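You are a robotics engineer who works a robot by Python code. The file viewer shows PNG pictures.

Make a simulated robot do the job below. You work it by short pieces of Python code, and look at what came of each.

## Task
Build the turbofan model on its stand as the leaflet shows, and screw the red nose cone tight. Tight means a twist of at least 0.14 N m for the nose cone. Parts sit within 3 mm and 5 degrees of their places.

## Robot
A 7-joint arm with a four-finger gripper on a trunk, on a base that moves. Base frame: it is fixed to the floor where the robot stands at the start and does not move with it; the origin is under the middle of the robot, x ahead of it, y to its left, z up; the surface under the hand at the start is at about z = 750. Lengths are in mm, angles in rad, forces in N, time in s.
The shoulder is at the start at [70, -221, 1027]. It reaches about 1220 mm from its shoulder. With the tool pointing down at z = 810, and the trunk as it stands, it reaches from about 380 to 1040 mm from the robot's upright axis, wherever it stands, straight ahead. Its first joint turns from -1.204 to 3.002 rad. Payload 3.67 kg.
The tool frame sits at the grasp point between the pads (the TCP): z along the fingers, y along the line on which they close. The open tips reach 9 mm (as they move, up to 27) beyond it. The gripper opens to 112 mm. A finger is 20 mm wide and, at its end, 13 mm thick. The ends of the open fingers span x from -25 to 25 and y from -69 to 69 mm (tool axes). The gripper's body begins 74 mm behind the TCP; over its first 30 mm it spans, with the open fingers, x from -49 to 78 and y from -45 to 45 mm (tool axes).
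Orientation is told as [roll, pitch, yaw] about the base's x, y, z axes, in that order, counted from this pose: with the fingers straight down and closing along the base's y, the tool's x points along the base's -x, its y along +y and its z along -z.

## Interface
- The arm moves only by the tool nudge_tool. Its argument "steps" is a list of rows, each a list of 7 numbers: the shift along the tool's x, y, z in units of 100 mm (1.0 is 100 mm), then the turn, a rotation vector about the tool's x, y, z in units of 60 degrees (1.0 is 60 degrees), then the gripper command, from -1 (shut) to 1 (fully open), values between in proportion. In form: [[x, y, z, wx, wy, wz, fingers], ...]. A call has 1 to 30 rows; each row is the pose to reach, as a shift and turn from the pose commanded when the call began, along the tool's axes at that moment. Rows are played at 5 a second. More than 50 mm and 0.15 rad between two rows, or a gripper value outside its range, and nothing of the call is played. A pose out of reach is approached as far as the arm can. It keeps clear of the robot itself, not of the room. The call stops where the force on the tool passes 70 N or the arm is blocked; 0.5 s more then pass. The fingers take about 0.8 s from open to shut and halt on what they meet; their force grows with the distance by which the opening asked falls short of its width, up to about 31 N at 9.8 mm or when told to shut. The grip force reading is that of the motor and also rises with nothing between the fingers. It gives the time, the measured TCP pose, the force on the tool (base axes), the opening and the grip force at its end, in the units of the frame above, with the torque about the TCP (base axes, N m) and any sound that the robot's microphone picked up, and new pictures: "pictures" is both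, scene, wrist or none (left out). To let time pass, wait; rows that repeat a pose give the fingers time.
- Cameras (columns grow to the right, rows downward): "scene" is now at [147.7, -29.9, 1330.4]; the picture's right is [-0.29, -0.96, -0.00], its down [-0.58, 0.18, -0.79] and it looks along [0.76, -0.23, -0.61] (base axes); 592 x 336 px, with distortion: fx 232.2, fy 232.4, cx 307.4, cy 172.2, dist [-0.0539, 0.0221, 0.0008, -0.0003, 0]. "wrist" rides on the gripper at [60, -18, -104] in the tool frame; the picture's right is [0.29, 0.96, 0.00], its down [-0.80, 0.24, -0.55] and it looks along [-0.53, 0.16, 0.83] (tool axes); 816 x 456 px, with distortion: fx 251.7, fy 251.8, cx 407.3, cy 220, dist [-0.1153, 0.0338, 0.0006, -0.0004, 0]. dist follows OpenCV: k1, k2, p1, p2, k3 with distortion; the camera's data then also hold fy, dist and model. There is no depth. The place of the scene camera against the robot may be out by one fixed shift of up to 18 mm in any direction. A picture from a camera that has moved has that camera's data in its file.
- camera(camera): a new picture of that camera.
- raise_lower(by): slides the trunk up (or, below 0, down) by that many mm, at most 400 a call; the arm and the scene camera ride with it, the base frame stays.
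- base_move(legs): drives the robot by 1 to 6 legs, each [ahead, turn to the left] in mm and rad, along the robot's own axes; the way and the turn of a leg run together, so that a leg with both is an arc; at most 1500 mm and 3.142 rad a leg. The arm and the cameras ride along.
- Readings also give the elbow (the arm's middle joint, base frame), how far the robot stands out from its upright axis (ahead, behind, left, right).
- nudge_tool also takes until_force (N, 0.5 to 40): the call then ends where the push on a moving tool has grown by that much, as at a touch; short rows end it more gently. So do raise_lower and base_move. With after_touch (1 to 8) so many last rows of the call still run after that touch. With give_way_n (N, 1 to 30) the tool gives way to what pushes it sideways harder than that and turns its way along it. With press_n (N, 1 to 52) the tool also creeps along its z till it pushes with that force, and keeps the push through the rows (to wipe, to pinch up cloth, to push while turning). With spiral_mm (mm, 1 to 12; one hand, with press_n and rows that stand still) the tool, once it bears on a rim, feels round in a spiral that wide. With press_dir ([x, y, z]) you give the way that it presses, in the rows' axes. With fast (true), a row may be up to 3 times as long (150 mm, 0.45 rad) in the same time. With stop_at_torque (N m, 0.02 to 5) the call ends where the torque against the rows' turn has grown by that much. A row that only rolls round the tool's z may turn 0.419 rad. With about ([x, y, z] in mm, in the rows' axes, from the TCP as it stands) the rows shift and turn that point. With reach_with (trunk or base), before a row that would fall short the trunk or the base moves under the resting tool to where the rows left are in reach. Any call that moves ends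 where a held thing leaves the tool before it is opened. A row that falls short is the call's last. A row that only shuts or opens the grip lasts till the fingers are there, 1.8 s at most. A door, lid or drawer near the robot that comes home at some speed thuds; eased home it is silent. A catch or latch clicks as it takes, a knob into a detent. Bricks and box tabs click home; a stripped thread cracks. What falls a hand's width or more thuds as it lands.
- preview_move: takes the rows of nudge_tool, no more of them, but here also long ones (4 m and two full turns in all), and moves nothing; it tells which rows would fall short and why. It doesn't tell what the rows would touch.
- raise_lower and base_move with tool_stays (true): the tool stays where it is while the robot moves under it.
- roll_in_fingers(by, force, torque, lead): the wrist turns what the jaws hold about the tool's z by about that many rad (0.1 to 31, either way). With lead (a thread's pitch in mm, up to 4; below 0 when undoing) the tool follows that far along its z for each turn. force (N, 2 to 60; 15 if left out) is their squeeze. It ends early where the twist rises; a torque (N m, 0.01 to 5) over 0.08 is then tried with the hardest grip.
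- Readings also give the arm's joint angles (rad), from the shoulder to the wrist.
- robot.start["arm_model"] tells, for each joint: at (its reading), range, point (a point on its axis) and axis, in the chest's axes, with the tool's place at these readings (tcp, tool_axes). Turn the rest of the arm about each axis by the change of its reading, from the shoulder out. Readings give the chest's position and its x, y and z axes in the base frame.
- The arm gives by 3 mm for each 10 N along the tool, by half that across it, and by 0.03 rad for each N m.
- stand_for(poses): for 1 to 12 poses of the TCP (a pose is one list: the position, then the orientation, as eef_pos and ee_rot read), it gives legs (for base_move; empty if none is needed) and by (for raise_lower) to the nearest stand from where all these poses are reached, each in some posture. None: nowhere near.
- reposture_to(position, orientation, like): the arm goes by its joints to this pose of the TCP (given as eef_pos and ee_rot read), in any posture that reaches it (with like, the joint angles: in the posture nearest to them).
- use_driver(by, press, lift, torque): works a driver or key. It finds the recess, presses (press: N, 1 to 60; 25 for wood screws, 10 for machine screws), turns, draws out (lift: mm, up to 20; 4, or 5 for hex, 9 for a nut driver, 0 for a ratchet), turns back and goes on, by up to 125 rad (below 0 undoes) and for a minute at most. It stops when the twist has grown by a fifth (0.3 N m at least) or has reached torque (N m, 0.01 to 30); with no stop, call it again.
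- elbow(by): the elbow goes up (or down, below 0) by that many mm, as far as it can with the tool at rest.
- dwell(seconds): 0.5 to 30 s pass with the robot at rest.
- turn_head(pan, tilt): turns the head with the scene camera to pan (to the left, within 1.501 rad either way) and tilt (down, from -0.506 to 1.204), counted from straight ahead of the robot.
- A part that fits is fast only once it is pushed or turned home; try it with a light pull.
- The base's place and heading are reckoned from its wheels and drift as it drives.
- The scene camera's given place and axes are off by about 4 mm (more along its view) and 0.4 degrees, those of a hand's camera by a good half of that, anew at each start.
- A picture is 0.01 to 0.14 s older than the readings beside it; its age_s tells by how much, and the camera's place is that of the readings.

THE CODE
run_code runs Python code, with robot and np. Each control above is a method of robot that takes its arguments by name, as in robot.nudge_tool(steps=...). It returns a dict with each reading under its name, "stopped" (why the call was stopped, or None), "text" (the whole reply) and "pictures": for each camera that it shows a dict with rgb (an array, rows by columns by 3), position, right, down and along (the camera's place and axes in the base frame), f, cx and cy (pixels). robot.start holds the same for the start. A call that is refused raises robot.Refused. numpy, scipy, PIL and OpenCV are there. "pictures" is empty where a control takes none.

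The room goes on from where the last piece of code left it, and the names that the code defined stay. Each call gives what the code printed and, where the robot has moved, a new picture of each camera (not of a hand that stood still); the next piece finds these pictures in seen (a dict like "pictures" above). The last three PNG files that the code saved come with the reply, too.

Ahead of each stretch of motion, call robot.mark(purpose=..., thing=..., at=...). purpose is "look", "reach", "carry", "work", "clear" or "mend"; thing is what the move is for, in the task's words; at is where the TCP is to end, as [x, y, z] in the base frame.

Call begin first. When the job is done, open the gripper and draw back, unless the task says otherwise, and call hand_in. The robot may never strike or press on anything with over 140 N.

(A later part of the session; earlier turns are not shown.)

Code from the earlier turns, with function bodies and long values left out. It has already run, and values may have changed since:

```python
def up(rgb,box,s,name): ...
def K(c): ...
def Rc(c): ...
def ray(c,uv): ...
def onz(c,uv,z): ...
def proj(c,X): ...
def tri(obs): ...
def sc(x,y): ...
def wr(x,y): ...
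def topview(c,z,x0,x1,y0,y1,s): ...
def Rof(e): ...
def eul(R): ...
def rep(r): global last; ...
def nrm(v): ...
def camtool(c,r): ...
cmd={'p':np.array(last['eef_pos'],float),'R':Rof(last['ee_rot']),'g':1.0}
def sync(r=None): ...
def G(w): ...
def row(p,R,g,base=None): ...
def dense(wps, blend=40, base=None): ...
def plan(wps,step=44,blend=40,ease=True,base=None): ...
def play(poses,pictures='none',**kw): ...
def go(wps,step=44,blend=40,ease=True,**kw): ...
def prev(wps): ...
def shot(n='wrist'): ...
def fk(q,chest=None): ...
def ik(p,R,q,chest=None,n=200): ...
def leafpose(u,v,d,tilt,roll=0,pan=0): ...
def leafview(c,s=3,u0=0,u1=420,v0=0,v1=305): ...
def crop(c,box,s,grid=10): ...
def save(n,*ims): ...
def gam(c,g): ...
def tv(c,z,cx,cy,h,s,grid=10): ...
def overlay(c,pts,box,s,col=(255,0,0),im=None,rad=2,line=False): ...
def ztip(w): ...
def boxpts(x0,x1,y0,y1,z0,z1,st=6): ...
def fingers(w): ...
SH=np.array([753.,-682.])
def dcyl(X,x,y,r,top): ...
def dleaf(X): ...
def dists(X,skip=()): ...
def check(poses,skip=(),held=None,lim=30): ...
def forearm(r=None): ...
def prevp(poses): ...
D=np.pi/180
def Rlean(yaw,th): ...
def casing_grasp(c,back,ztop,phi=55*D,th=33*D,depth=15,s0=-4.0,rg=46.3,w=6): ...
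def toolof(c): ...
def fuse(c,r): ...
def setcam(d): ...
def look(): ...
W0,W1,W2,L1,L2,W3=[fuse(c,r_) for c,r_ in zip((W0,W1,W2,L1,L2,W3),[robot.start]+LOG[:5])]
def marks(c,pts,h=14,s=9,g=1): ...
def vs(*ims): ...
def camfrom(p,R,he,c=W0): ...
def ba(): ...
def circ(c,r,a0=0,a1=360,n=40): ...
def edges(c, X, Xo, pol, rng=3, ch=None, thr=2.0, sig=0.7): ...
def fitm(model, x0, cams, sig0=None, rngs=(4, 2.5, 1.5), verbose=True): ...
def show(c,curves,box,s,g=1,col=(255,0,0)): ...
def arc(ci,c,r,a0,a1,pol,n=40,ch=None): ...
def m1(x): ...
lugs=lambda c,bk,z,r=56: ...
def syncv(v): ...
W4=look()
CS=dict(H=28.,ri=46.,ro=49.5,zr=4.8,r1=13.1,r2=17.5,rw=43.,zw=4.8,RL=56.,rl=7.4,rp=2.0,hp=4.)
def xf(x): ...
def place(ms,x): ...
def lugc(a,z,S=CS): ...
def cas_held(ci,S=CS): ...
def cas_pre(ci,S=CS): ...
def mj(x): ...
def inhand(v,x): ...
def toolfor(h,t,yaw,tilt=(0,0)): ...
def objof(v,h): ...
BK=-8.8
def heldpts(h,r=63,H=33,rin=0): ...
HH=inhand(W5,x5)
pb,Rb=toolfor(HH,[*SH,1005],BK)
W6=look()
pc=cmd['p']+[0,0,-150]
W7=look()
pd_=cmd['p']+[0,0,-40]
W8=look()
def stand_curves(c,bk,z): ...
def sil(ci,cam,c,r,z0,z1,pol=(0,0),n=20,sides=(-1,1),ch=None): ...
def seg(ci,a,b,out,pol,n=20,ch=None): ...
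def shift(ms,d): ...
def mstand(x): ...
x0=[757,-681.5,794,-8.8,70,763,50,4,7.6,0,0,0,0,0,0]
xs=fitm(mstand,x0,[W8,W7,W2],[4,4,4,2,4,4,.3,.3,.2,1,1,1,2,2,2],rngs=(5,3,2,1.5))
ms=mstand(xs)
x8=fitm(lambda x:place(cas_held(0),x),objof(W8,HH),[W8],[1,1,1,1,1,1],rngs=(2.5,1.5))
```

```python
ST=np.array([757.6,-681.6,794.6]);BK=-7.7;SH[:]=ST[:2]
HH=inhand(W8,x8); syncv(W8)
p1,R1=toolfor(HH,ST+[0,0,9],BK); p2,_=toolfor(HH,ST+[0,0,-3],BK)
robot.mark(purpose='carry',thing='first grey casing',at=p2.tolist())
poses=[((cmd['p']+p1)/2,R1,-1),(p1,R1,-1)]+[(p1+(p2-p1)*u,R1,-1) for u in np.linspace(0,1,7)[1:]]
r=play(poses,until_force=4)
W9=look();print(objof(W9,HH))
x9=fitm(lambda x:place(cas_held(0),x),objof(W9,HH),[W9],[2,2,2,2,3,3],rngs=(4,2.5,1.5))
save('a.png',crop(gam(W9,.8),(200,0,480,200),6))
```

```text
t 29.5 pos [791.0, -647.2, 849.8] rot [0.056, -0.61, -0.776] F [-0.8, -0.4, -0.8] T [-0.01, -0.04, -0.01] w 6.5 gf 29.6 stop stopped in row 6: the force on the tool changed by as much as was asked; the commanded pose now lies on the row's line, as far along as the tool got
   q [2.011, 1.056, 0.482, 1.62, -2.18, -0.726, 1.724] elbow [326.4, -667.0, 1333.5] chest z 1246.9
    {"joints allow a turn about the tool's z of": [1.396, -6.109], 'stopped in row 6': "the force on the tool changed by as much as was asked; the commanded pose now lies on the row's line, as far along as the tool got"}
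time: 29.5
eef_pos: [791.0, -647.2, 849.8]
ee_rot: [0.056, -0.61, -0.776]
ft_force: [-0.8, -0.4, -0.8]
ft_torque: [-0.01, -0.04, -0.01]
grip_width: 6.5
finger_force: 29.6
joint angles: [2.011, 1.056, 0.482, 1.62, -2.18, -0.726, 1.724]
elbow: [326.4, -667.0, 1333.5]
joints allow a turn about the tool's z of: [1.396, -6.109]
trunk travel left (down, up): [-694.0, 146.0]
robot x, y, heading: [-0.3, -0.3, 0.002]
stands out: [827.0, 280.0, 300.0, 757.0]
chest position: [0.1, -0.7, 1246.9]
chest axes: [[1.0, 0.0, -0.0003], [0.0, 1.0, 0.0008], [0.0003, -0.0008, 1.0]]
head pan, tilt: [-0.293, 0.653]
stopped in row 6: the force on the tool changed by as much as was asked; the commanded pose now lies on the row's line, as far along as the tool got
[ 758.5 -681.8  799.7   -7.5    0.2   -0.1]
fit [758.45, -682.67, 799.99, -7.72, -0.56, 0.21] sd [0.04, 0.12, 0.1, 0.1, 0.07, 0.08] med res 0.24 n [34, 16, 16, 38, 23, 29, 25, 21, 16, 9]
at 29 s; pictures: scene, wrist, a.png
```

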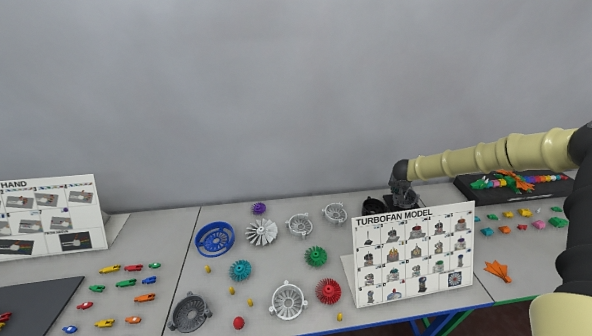

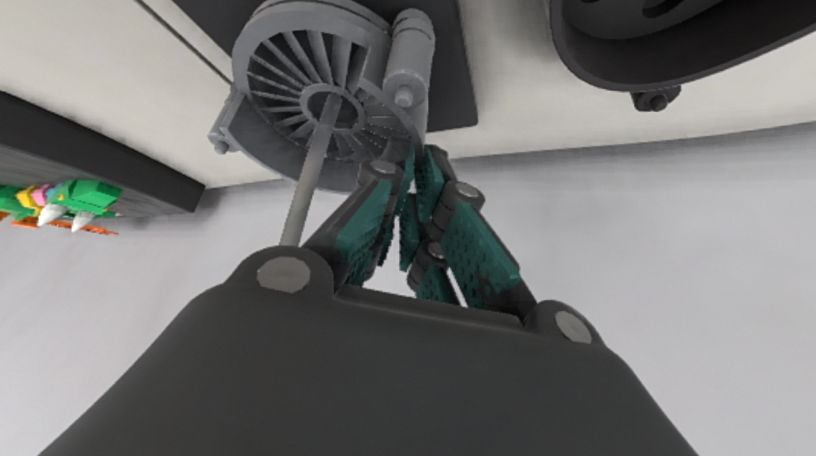

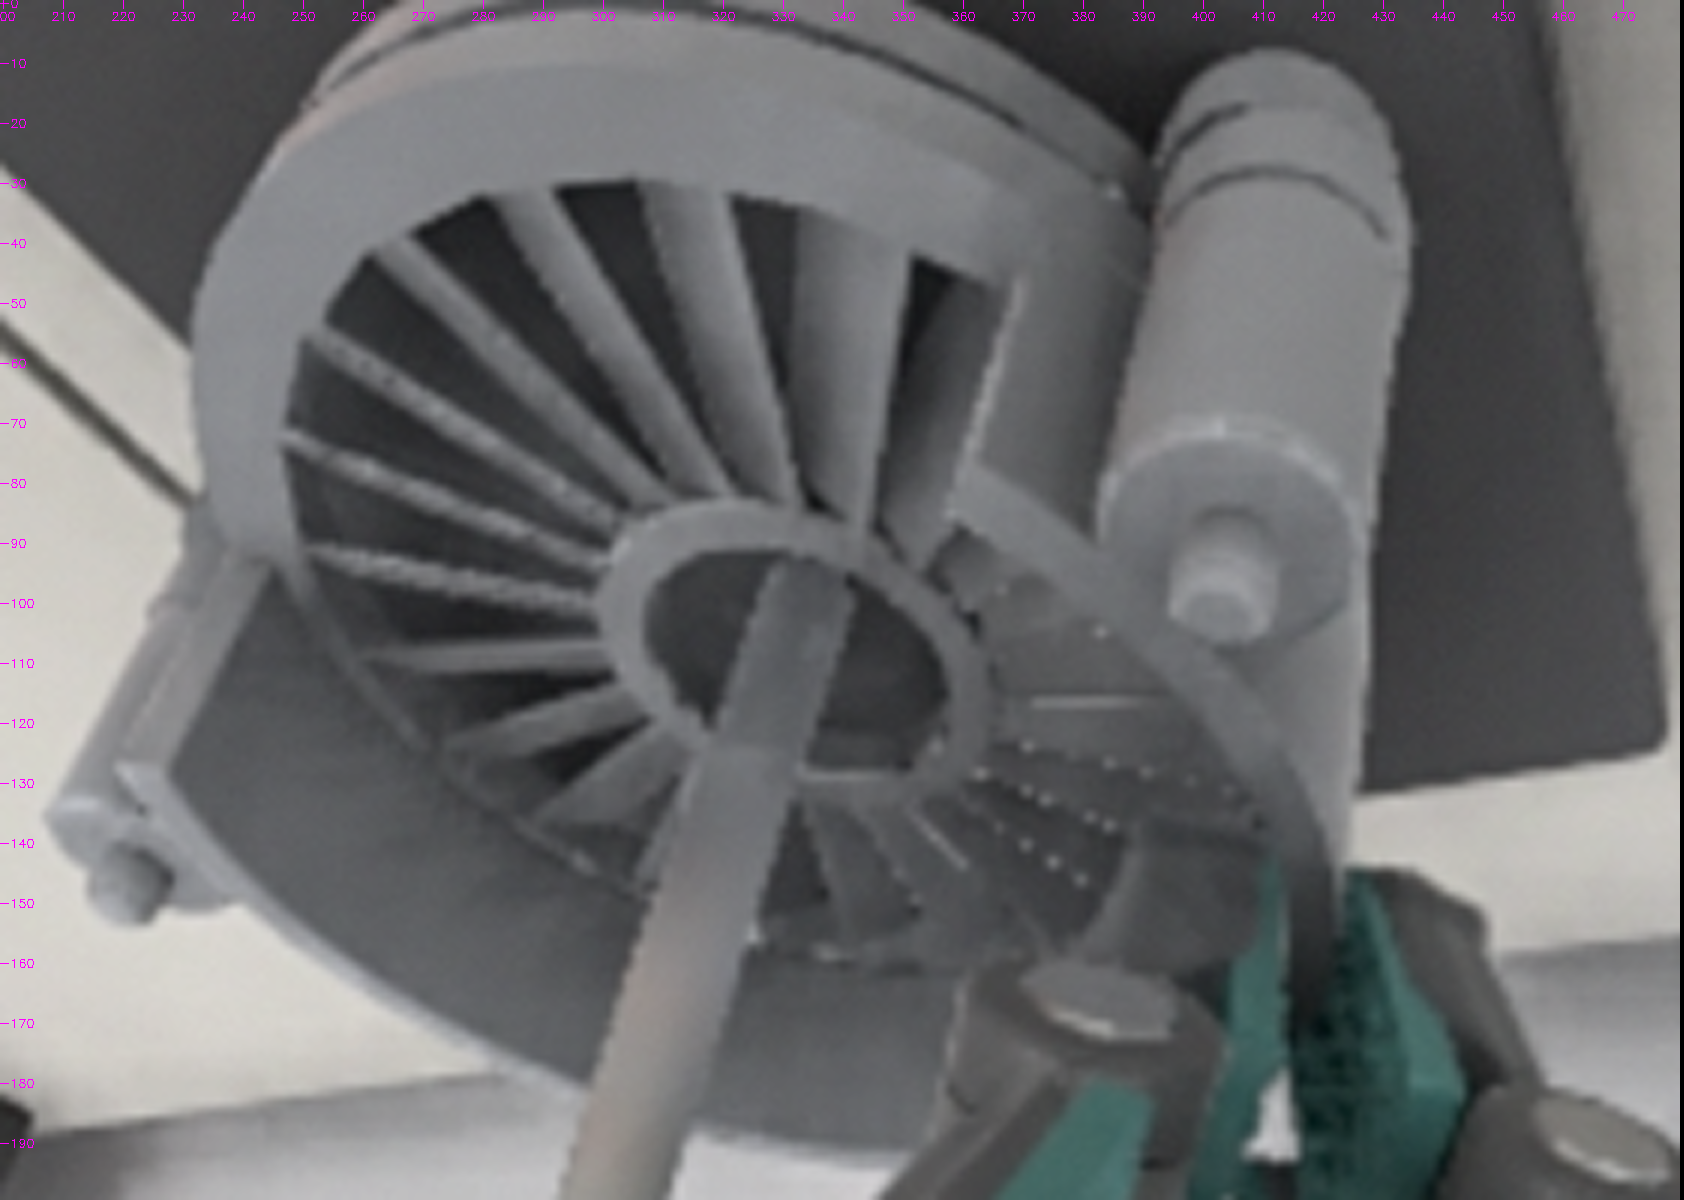

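```python
def down(): return (cmd['R'].T@np.array([0,0,-1.])).tolist()
def press(n,rows=6,g=None,**kw):
    g=cmd['g'] if g is None else g
    r=robot.nudge_tool(steps=[[0,0,0,0,0,0,g]]*rows,press_n=n,press_dir=down(),**kw); rep(r); sync(r); return r
robot.mark(purpose='work',thing='first grey casing',at=(cmd['p']-[0,0,1]).tolist())
r=press(14); print(r['text'])
W10=look()
x10=fitm(lambda x:place(cas_held(0),x),objof(W10,HH),[W10],[2,2,2,2,3,3],rngs=(4,2.5,1.5));print(objof(W10,HH))
save('a.png',crop(gam(W10,.8),(200,0,480,200),6))
```

```text
t 30.8 pos [791.5, -648.0, 848.5] rot [0.052, -0.617, -0.775] F [1.8, -1.0, 13.6] T [-0.12, 0.08, 0.01] w 6.5 gf 30.2 stop None
   q [2.004, 1.052, 0.483, 1.616, -2.19, -0.726, 1.733] elbow [330.7, -666.3, 1332.9] chest z 1247.6
    {'mean force': [1.81, -0.84, 11.02], "joints allow a turn about the tool's z of": [1.396, -6.109]}
time: 30.8
eef_pos: [791.5, -648.0, 848.5]
ee_rot: [0.052, -0.617, -0.775]
ft_force: [1.8, -1.0, 13.6]
mean force: [1.81, -0.84, 11.02]
ft_torque: [-0.12, 0.08, 0.01]
grip_width: 6.5
finger_force: 30.2
joint angles: [2.004, 1.052, 0.483, 1.616, -2.19, -0.726, 1.733]
elbow: [330.7, -666.3, 1332.9]
joints allow a turn about the tool's z of: [1.396, -6.109]
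trunk travel left (down, up): [-694.0, 146.0]
robot x, y, heading: [-0.3, -0.3, 0.002]
stands out: [828.0, 280.0, 300.0, 755.0]
chest position: [-0.2, -0.8, 1247.6]
chest axes: [[1.0, 0.0, 0.0005], [0.0, 1.0, 0.0], [-0.0005, 0.0, 1.0]]
head pan, tilt: [-0.293, 0.653]
fit [759.33, -682.64, 800.4, -7.88, -1.87, 1.2] sd [0.05, 0.16, 0.12, 0.15, 0.08, 0.1] med res 0.25 n [35, 16, 12, 37, 22, 29, 23, 20, 15, 10]
[ 759.9 -681.3  798.8   -7.5   -0.2   -0.3]
at 31 s; pictures: scene, wrist, a.png
```

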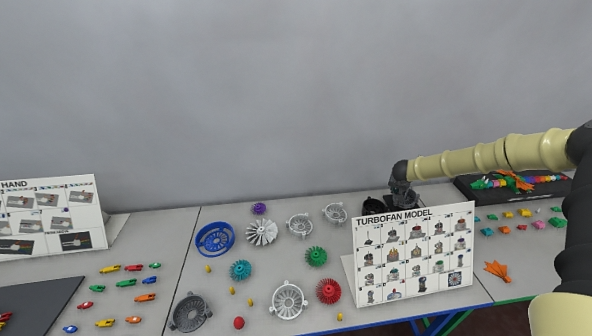

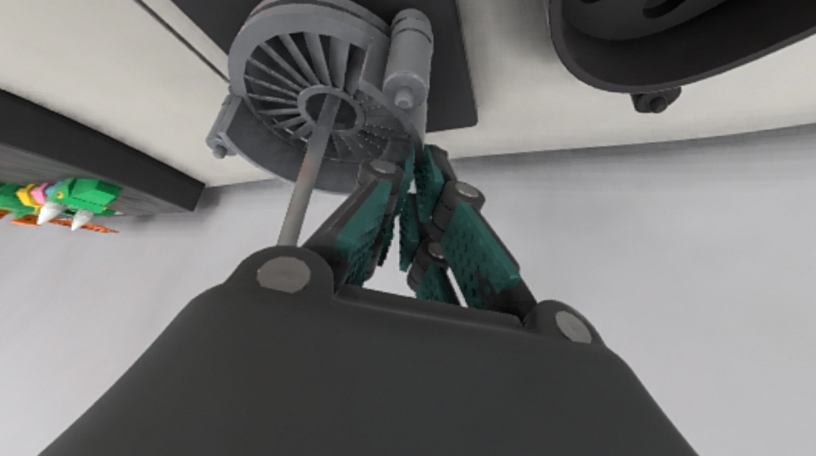

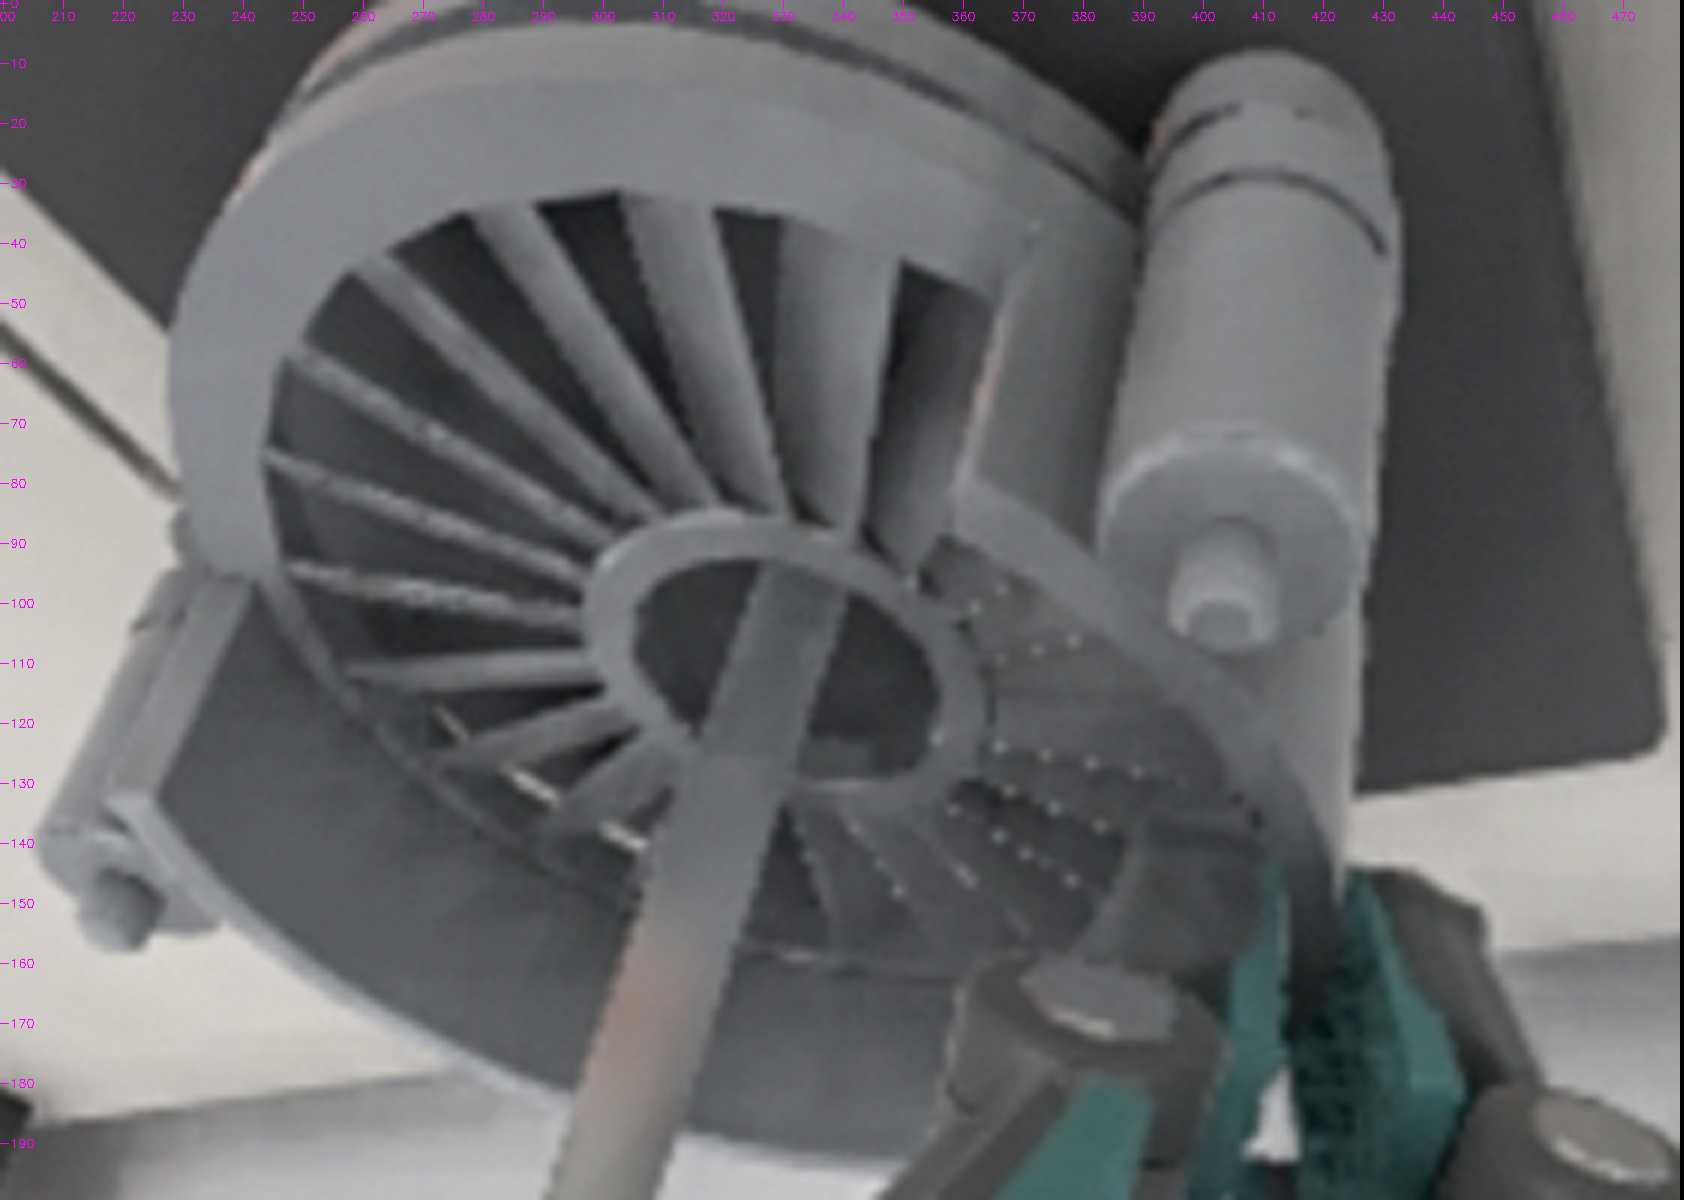

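```python
robot.mark(purpose='work',thing='first grey casing',at=(cmd['p']+[0,0,3]).tolist())
p=cmd['p'].copy();R=cmd['R']
r=play([(p+[0,0,3],R,-1),(p+[0,0,6],R,-1),(p+[0,0,6],R,-1),(p+[0,0,6],R,-1)])
W11=look()
x11=fitm(lambda x:place(cas_held(0),x),objof(W11,inhand(W10,x10)),[W11],[2,2,2,2,3,3],rngs=(5,4,2.5,1.5));print(objof(W11,HH))
save('a.png',crop(gam(W11,.8),(200,0,480,200),6))
```

```text
t 31.7 pos [791.0, -648.2, 848.7] rot [0.057, -0.615, -0.776] F [1.2, 0.4, 2.8] T [-0.08, -0.11, 0.02] w 6.5 gf 30.2 stop None
   q [2.009, 1.056, 0.482, 1.621, -2.189, -0.726, 1.733] elbow [331.0, -667.4, 1332.6] chest z 1246.6
    {'mean force': [0.42, -0.25, 1.91], "joints allow a turn about the tool's z of": [1.396, -6.109]}
fit [759.07, -682.6, 800.19, -7.76, -1.44, 0.8] sd [0.05, 0.15, 0.11, 0.13, 0.08, 0.1] med res 0.25 n [35, 15, 12, 39, 21, 29, 25, 19, 16, 9]
[ 759.5 -681.3  798.8   -7.4    0.1   -0.4]
at 32 s; pictures: scene, wrist, a.png
```

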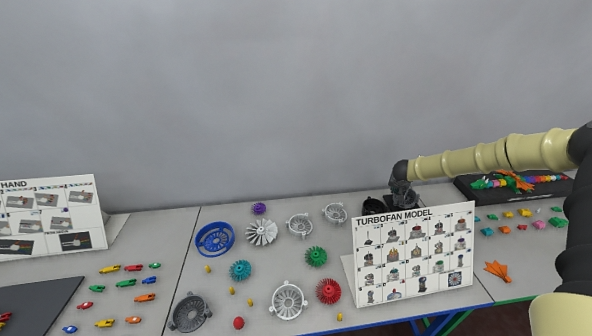

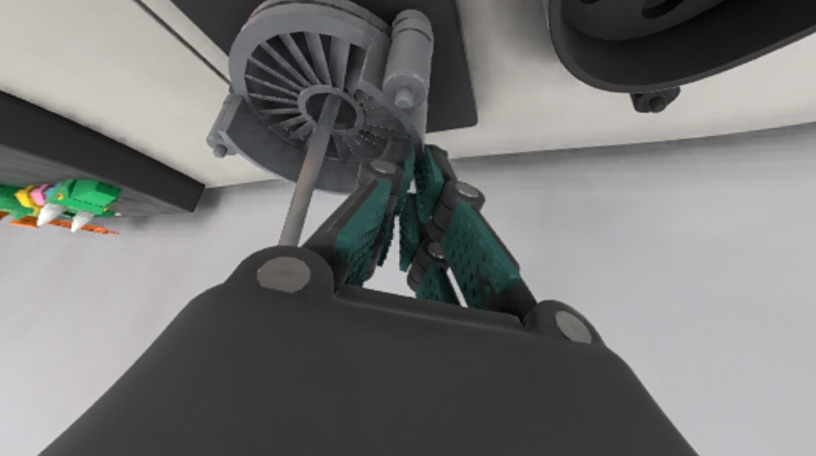

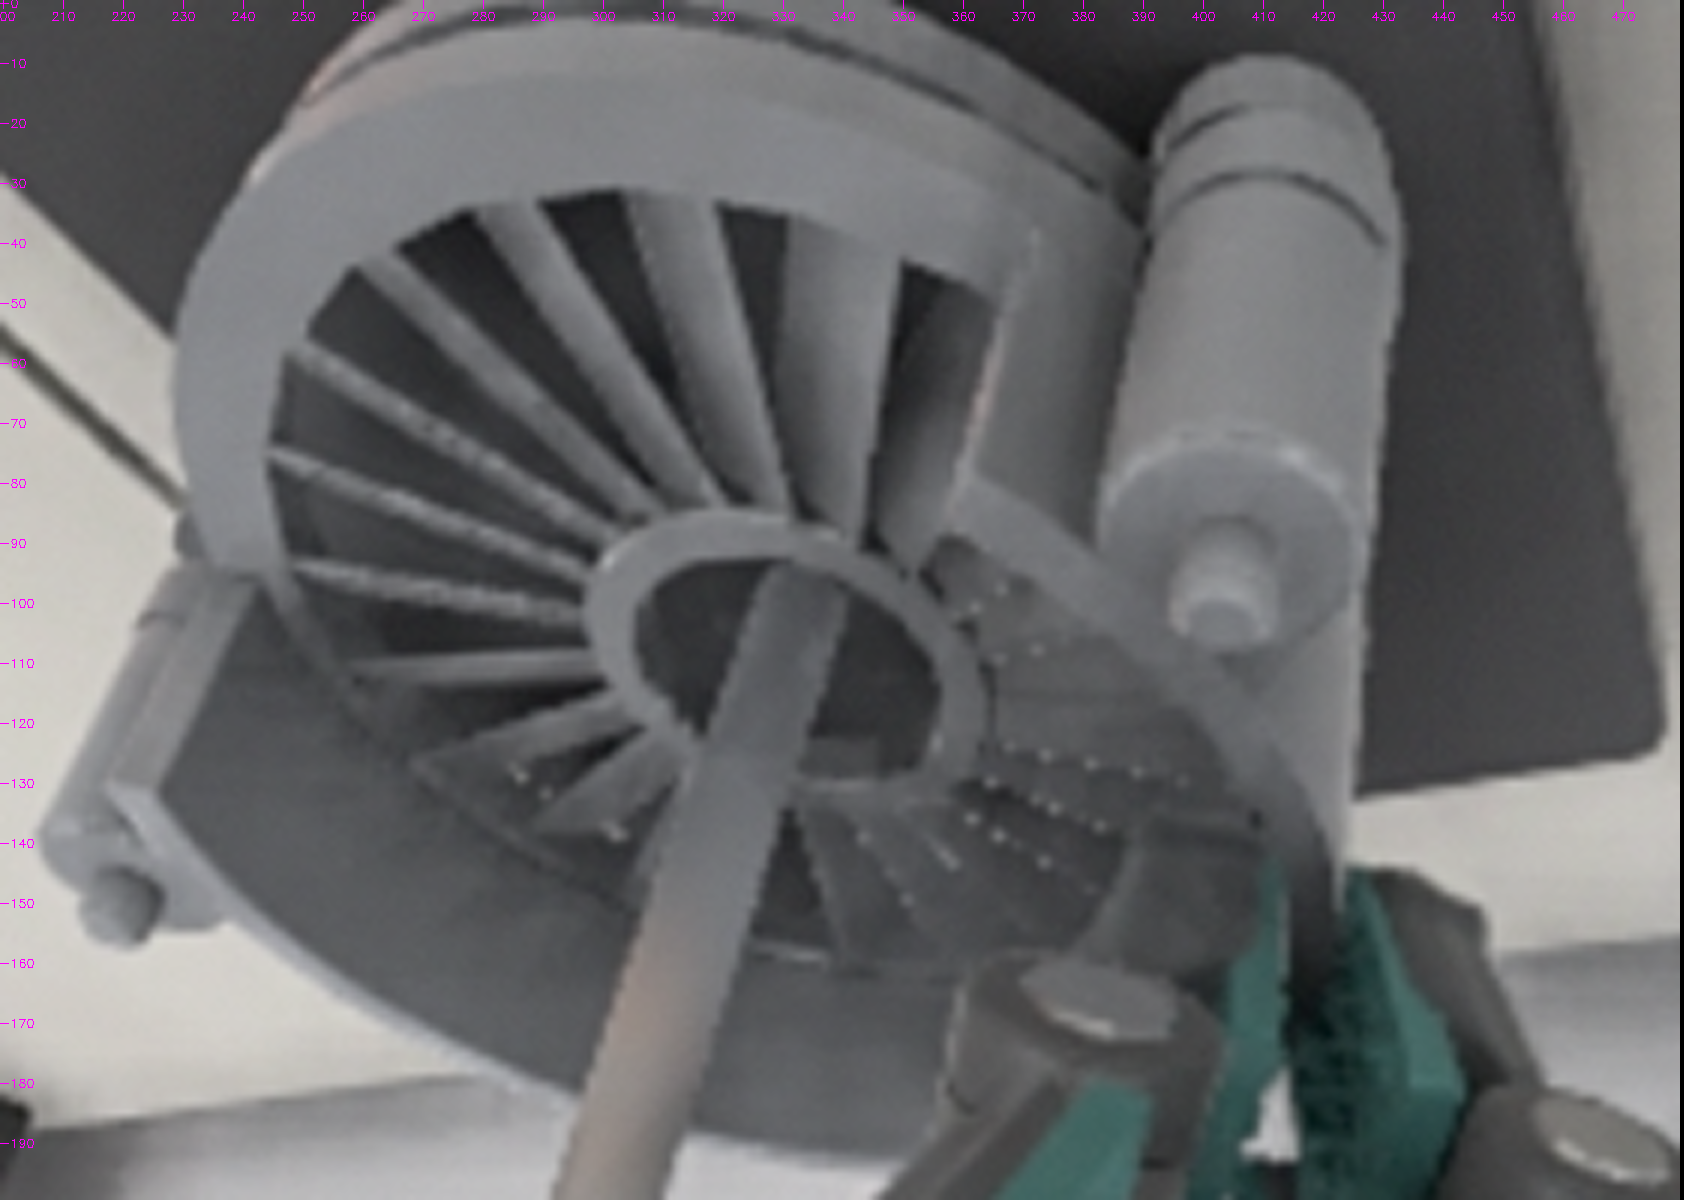

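```python
p=cmd['p'].copy();R=cmd['R']
r=play([(p+[0,0,2],R,-1),(p+[0,0,4],R,-1),(p+[0,0,4],R,-1),(p+[0,0,4],R,-1),(p+[0,0,4],R,-1)])
W12=look()
x12=fitm(lambda x:place(cas_held(0),x),objof(W12,inhand(W11,x11)),[W12],[2,2,2,2,3,3],rngs=(5,4,2.5,1.5));print(objof(W12,HH))
save('a.png',crop(gam(W12,.8),(200,0,480,200),6))
```

```text
t 32.8 pos [790.8, -648.5, 852.9] rot [0.054, -0.611, -0.776] F [-0.8, 0.0, -0.4] T [0.02, -0.03, -0.03] w 6.5 gf 29.8 stop None
   q [2.018, 1.058, 0.478, 1.623, -2.178, -0.73, 1.723] elbow [326.6, -666.0, 1333.5] chest z 1246.7
    {'mean force': [0.51, -0.17, -0.78], "joints allow a turn about the tool's z of": [1.396, -6.109]}
fit [758.92, -682.89, 803.34, -7.86, -1.23, 0.94] sd [0.04, 0.13, 0.1, 0.12, 0.07, 0.09] med res 0.24 n [33, 15, 13, 35, 22, 29, 23, 20, 16, 10]
[ 759.3 -681.6  802.3   -7.5    0.1   -0.2]
at 33 s; pictures: scene, wrist, a.png
```

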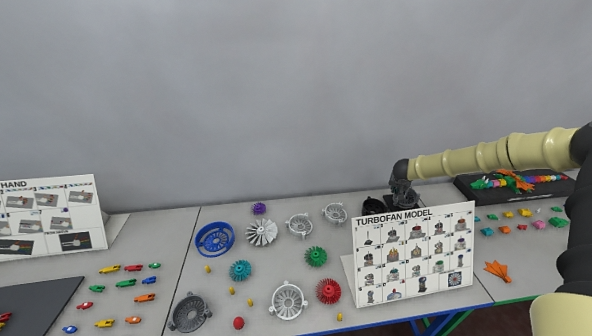

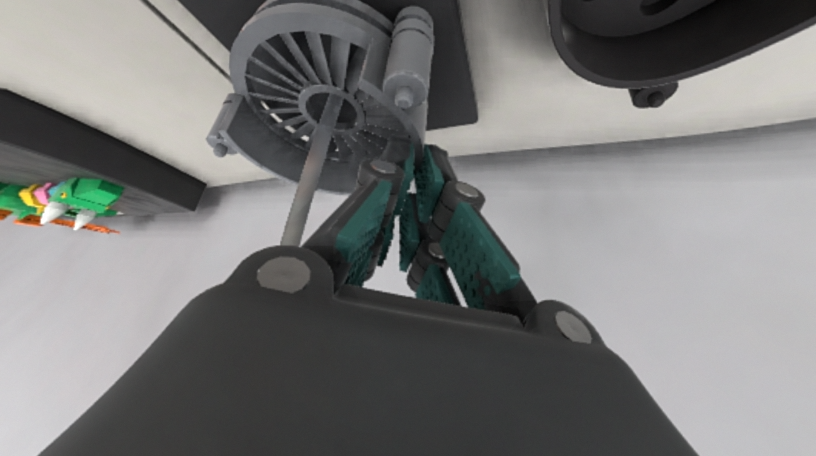

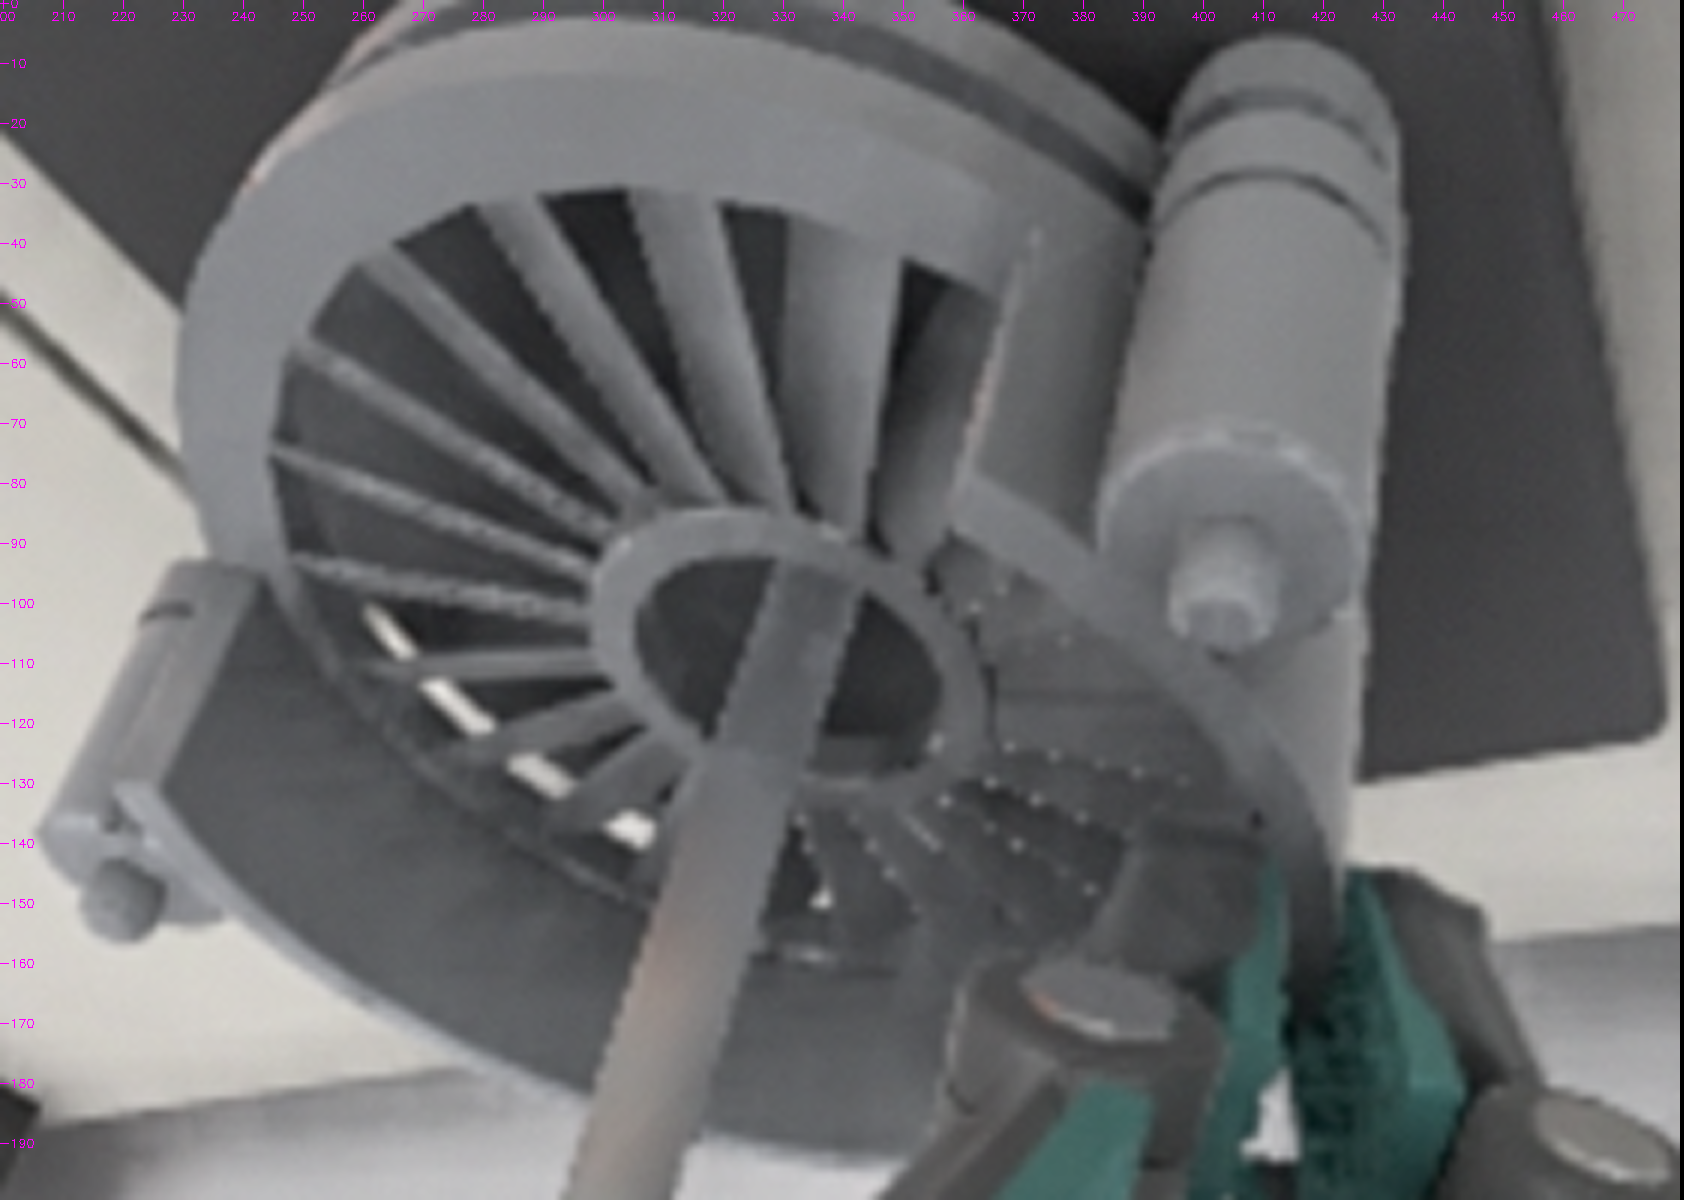

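```python
HH=inhand(W12,x12); syncv(W12)
ST=np.array([758.7,-682.6,799.6])
p1,R1=toolfor(HH,[x12[0]-.2,x12[1],803.0],-7.8); p2=p1-[0,0,7]
robot.mark(purpose='work',thing='first grey casing',at=(p1-[0,0,3.5]).tolist())
r=play([(p1+(p2-p1)*u,R1,-1) for u in np.linspace(0,1,6)],until_force=4)
Wa=look()
robot.mark(purpose='clear',thing='first grey casing',at=cmd['p'].tolist())
r=play([(cmd['p'],cmd['R'],G(18))])
W13=look()
x13=fitm(lambda x:place(cas_held(0),x),objof(W13,HH),[W13],[2,2,2,2,3,3],rngs=(5,4,2.5,1.5))
save('a.png',crop(gam(W13,.8),(200,0,480,200),6))
save('b.png',vs(np.hstack([crop(gam(w,.8),(340,0,440,50),8) for w in(W9,W10)]),np.hstack([crop(gam(w,.8),(340,0,440,50),8) for w in(Wa,W13)])))
```

```text
t 34.6 pos [789.7, -649.6, 850.0] rot [0.083, -0.608, -0.792] F [0.9, -0.5, 0.4] T [-0.05, 0.01, -0.01] w 6.5 gf 29.9 stop stopped in row 6: the force on the tool changed by as much as was asked; the commanded pose now lies on the row's line, as far along as the tool got
   q [2.014, 1.07, 0.482, 1.623, -2.185, -0.709, 1.73] elbow [325.5, -668.5, 1331.6] chest z 1246.6
    {"joints allow a turn about the tool's z of": [1.396, -6.109], 'stopped in row 6': "the force on the tool changed by as much as was asked; the commanded pose now lies on the row's line, as far along as the tool got"}
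time: 34.6
eef_pos: [789.7, -649.6, 850.0]
ee_rot: [0.083, -0.608, -0.792]
ft_force: [0.9, -0.5, 0.4]
ft_torque: [-0.05, 0.01, -0.01]
grip_width: 6.5
finger_force: 29.9
joint angles: [2.014, 1.07, 0.482, 1.623, -2.185, -0.709, 1.73]
elbow: [325.5, -668.5, 1331.6]
joints allow a turn about the tool's z of: [1.396, -6.109]
trunk travel left (down, up): [-694.0, 146.0]
robot x, y, heading: [-0.3, -0.3, 0.002]
stands out: [826.0, 280.0, 300.0, 760.0]
chest position: [-0.1, -1.0, 1246.6]
chest axes: [[1.0, 0.0, -0.0002], [0.0, 1.0, 0.0007], [0.0002, -0.0007, 1.0]]
head pan, tilt: [-0.293, 0.653]
stopped in row 6: the force on the tool changed by as much as was asked; the commanded pose now lies on the row's line, as far along as the tool got
t 35.2 pos [789.0, -649.3, 849.6] rot [0.084, -0.605, -0.793] F [0.3, 0.1, 0.5] T [-0.01, 0.04, -0.02] w 18.1 gf 0.2 stop None
   q [2.014, 1.07, 0.482, 1.625, -2.185, -0.709, 1.731] elbow [326.8, -666.7, 1332.4] chest z 1246.7
    {'mean force': [0.11, 0.72, 0.21], "joints allow a turn about the tool's z of": [1.396, -6.109]}
fit [757.32, -683.41, 799.66, -7.75, -0.51, 0.19] sd [0.05, 0.15, 0.12, 0.15, 0.08, 0.1] med res 0.24 n [30, 16, 13, 36, 20, 29, 22, 21, 16, 9]
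at 35 s; pictures: scene, wrist, a.png, b.png
```

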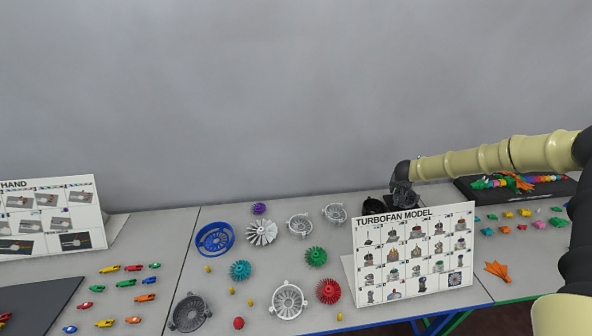

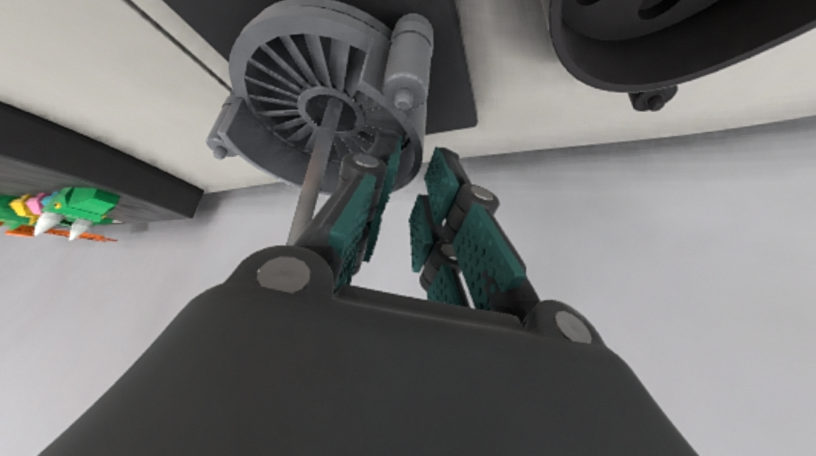

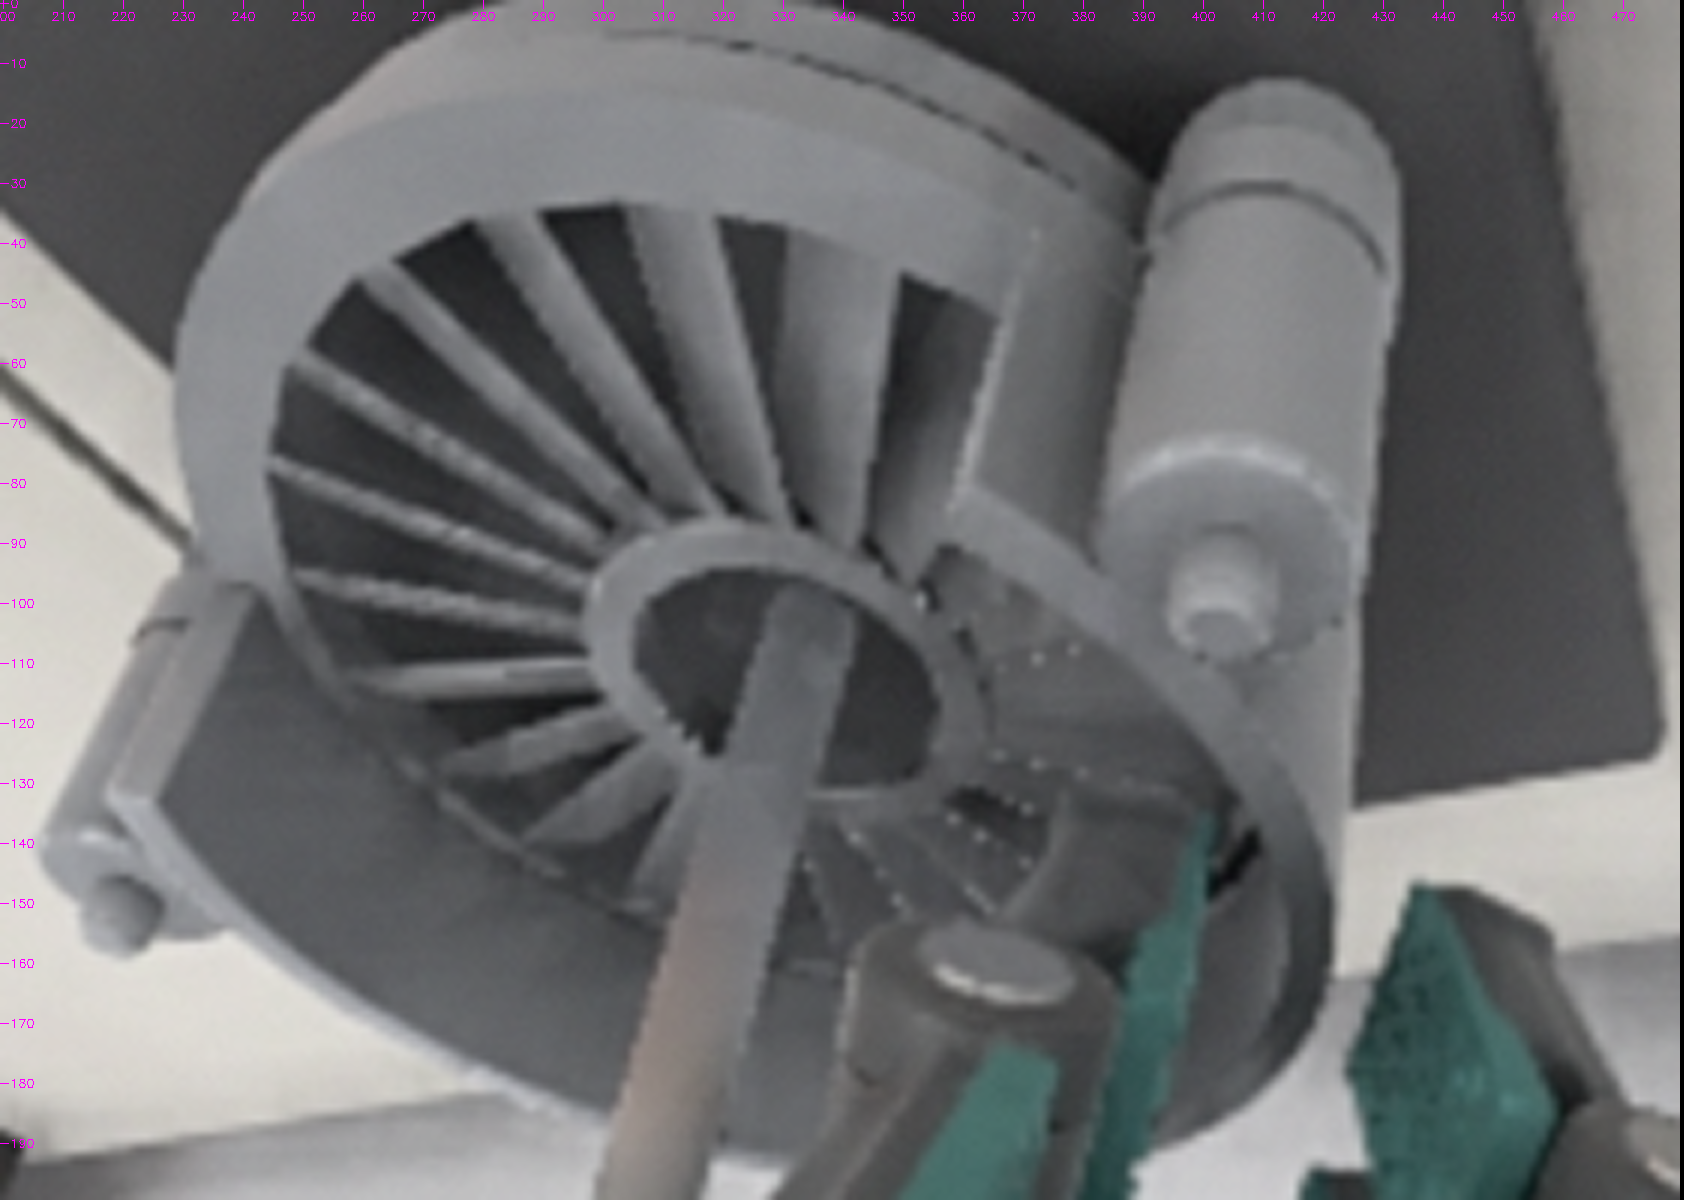

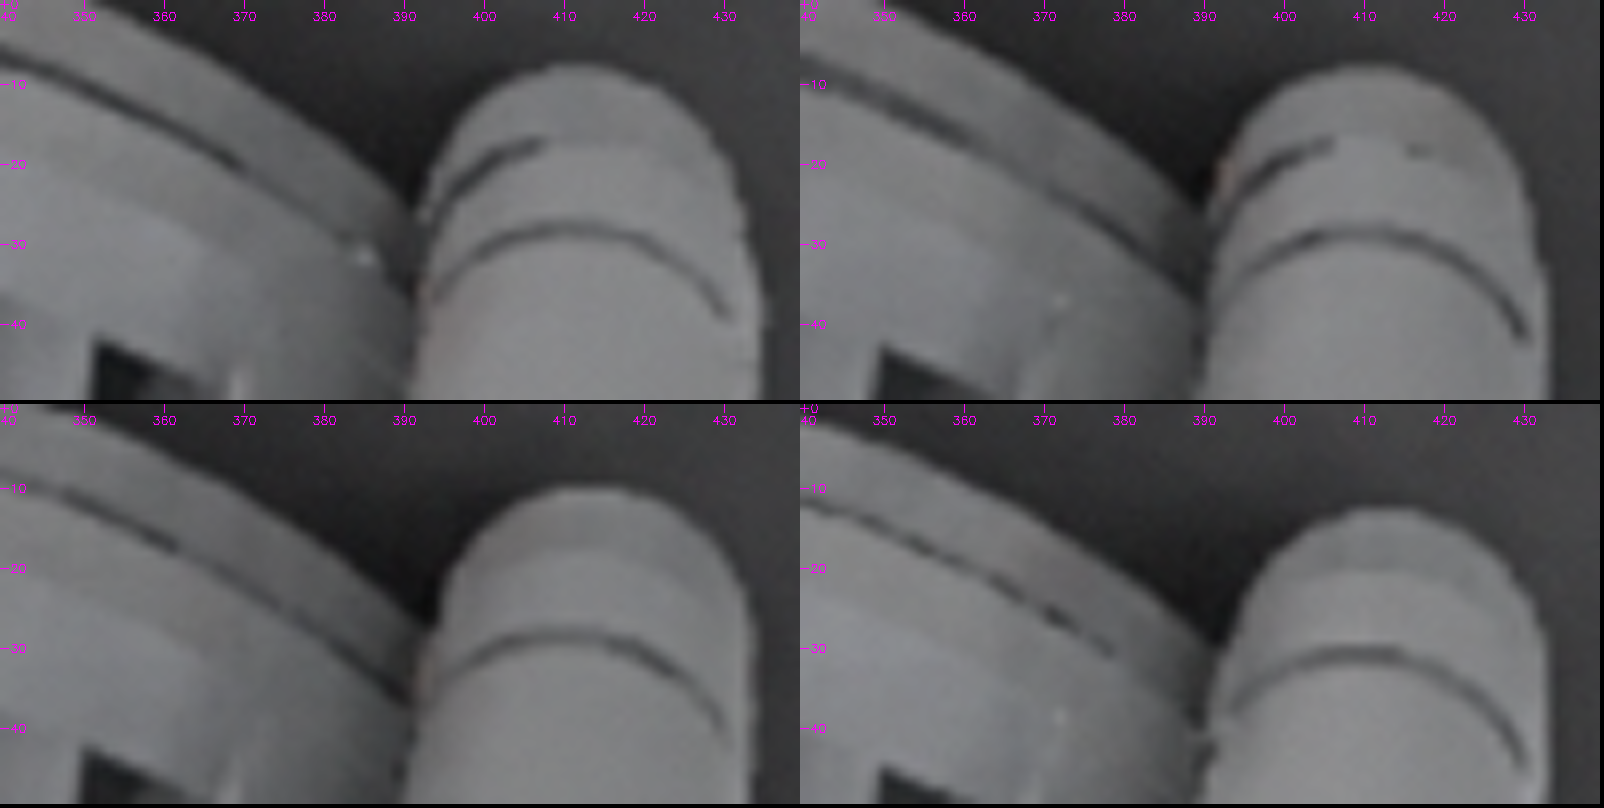

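```python
print('green',*tri([(W3,(253.3,122.5)),(W4,(216.3,181.8))]))
GC=(1,-1,0)
def mg(x):
    cx,cy,zt,rh,zd,rd=x[:6]; o=[]
    for ci,c in enumerate((W3,W4)):
        az=np.arctan2(*(c['position'][:2]-[cx,cy])[::-1])/D
        oo=[arc(ci,(cx,cy,zt),rh,az-70,az+70,-1,20),arc(ci,(cx,cy,zd),rh,az-65,az+65,1,20),arc(ci,(cx,cy,zt),rh,az+140,az+220,0,12,(-1,1,0)),arc(ci,(cx,cy,zt),4.4,0,360,1,16)]
        o+=oo if ci==0 else shift(oo,x[6:9])
    return o
xg=fitm(mg,[619.2,-210,778.5,12,768,18,0,0,0],[W3,W4],[3,3,1,3,4,1,1,1,1],rngs=(4,2.5,1.5))
save('a.png',show(W3,[m[1] for m in mg(xg) if m[0]==0],(200,60,310,150),8),show(W4,[m[1] for m in mg(xg) if m[0]==1],(155,120,285,200),7))
save('b.png',crop(L1,(575,20,645,105),8),crop(W0,(330,25,400,105),8),crop(W2,(315,55,380,115),8))
save('c.png',crop(W4,(575,0,816,130),6))
```

```text
green [ 618.7 -207.9  779.8] [array([-0.1, -0.1]), array([0.1, 0.1])]
fit [619.95, -211.4, 778.54, 12.07, 767.27, 18.0, -0.7, -0.0, 0.36] sd [0.32, 1.34, 0.8, 0.13, 0.87, 1.0, 0.25, 0.86, 0.46] med res 0.23 n [20, 20, 12, 16, 18, 20, 12, 16]
at 35 s; pictures: a.png, b.png, c.png
```

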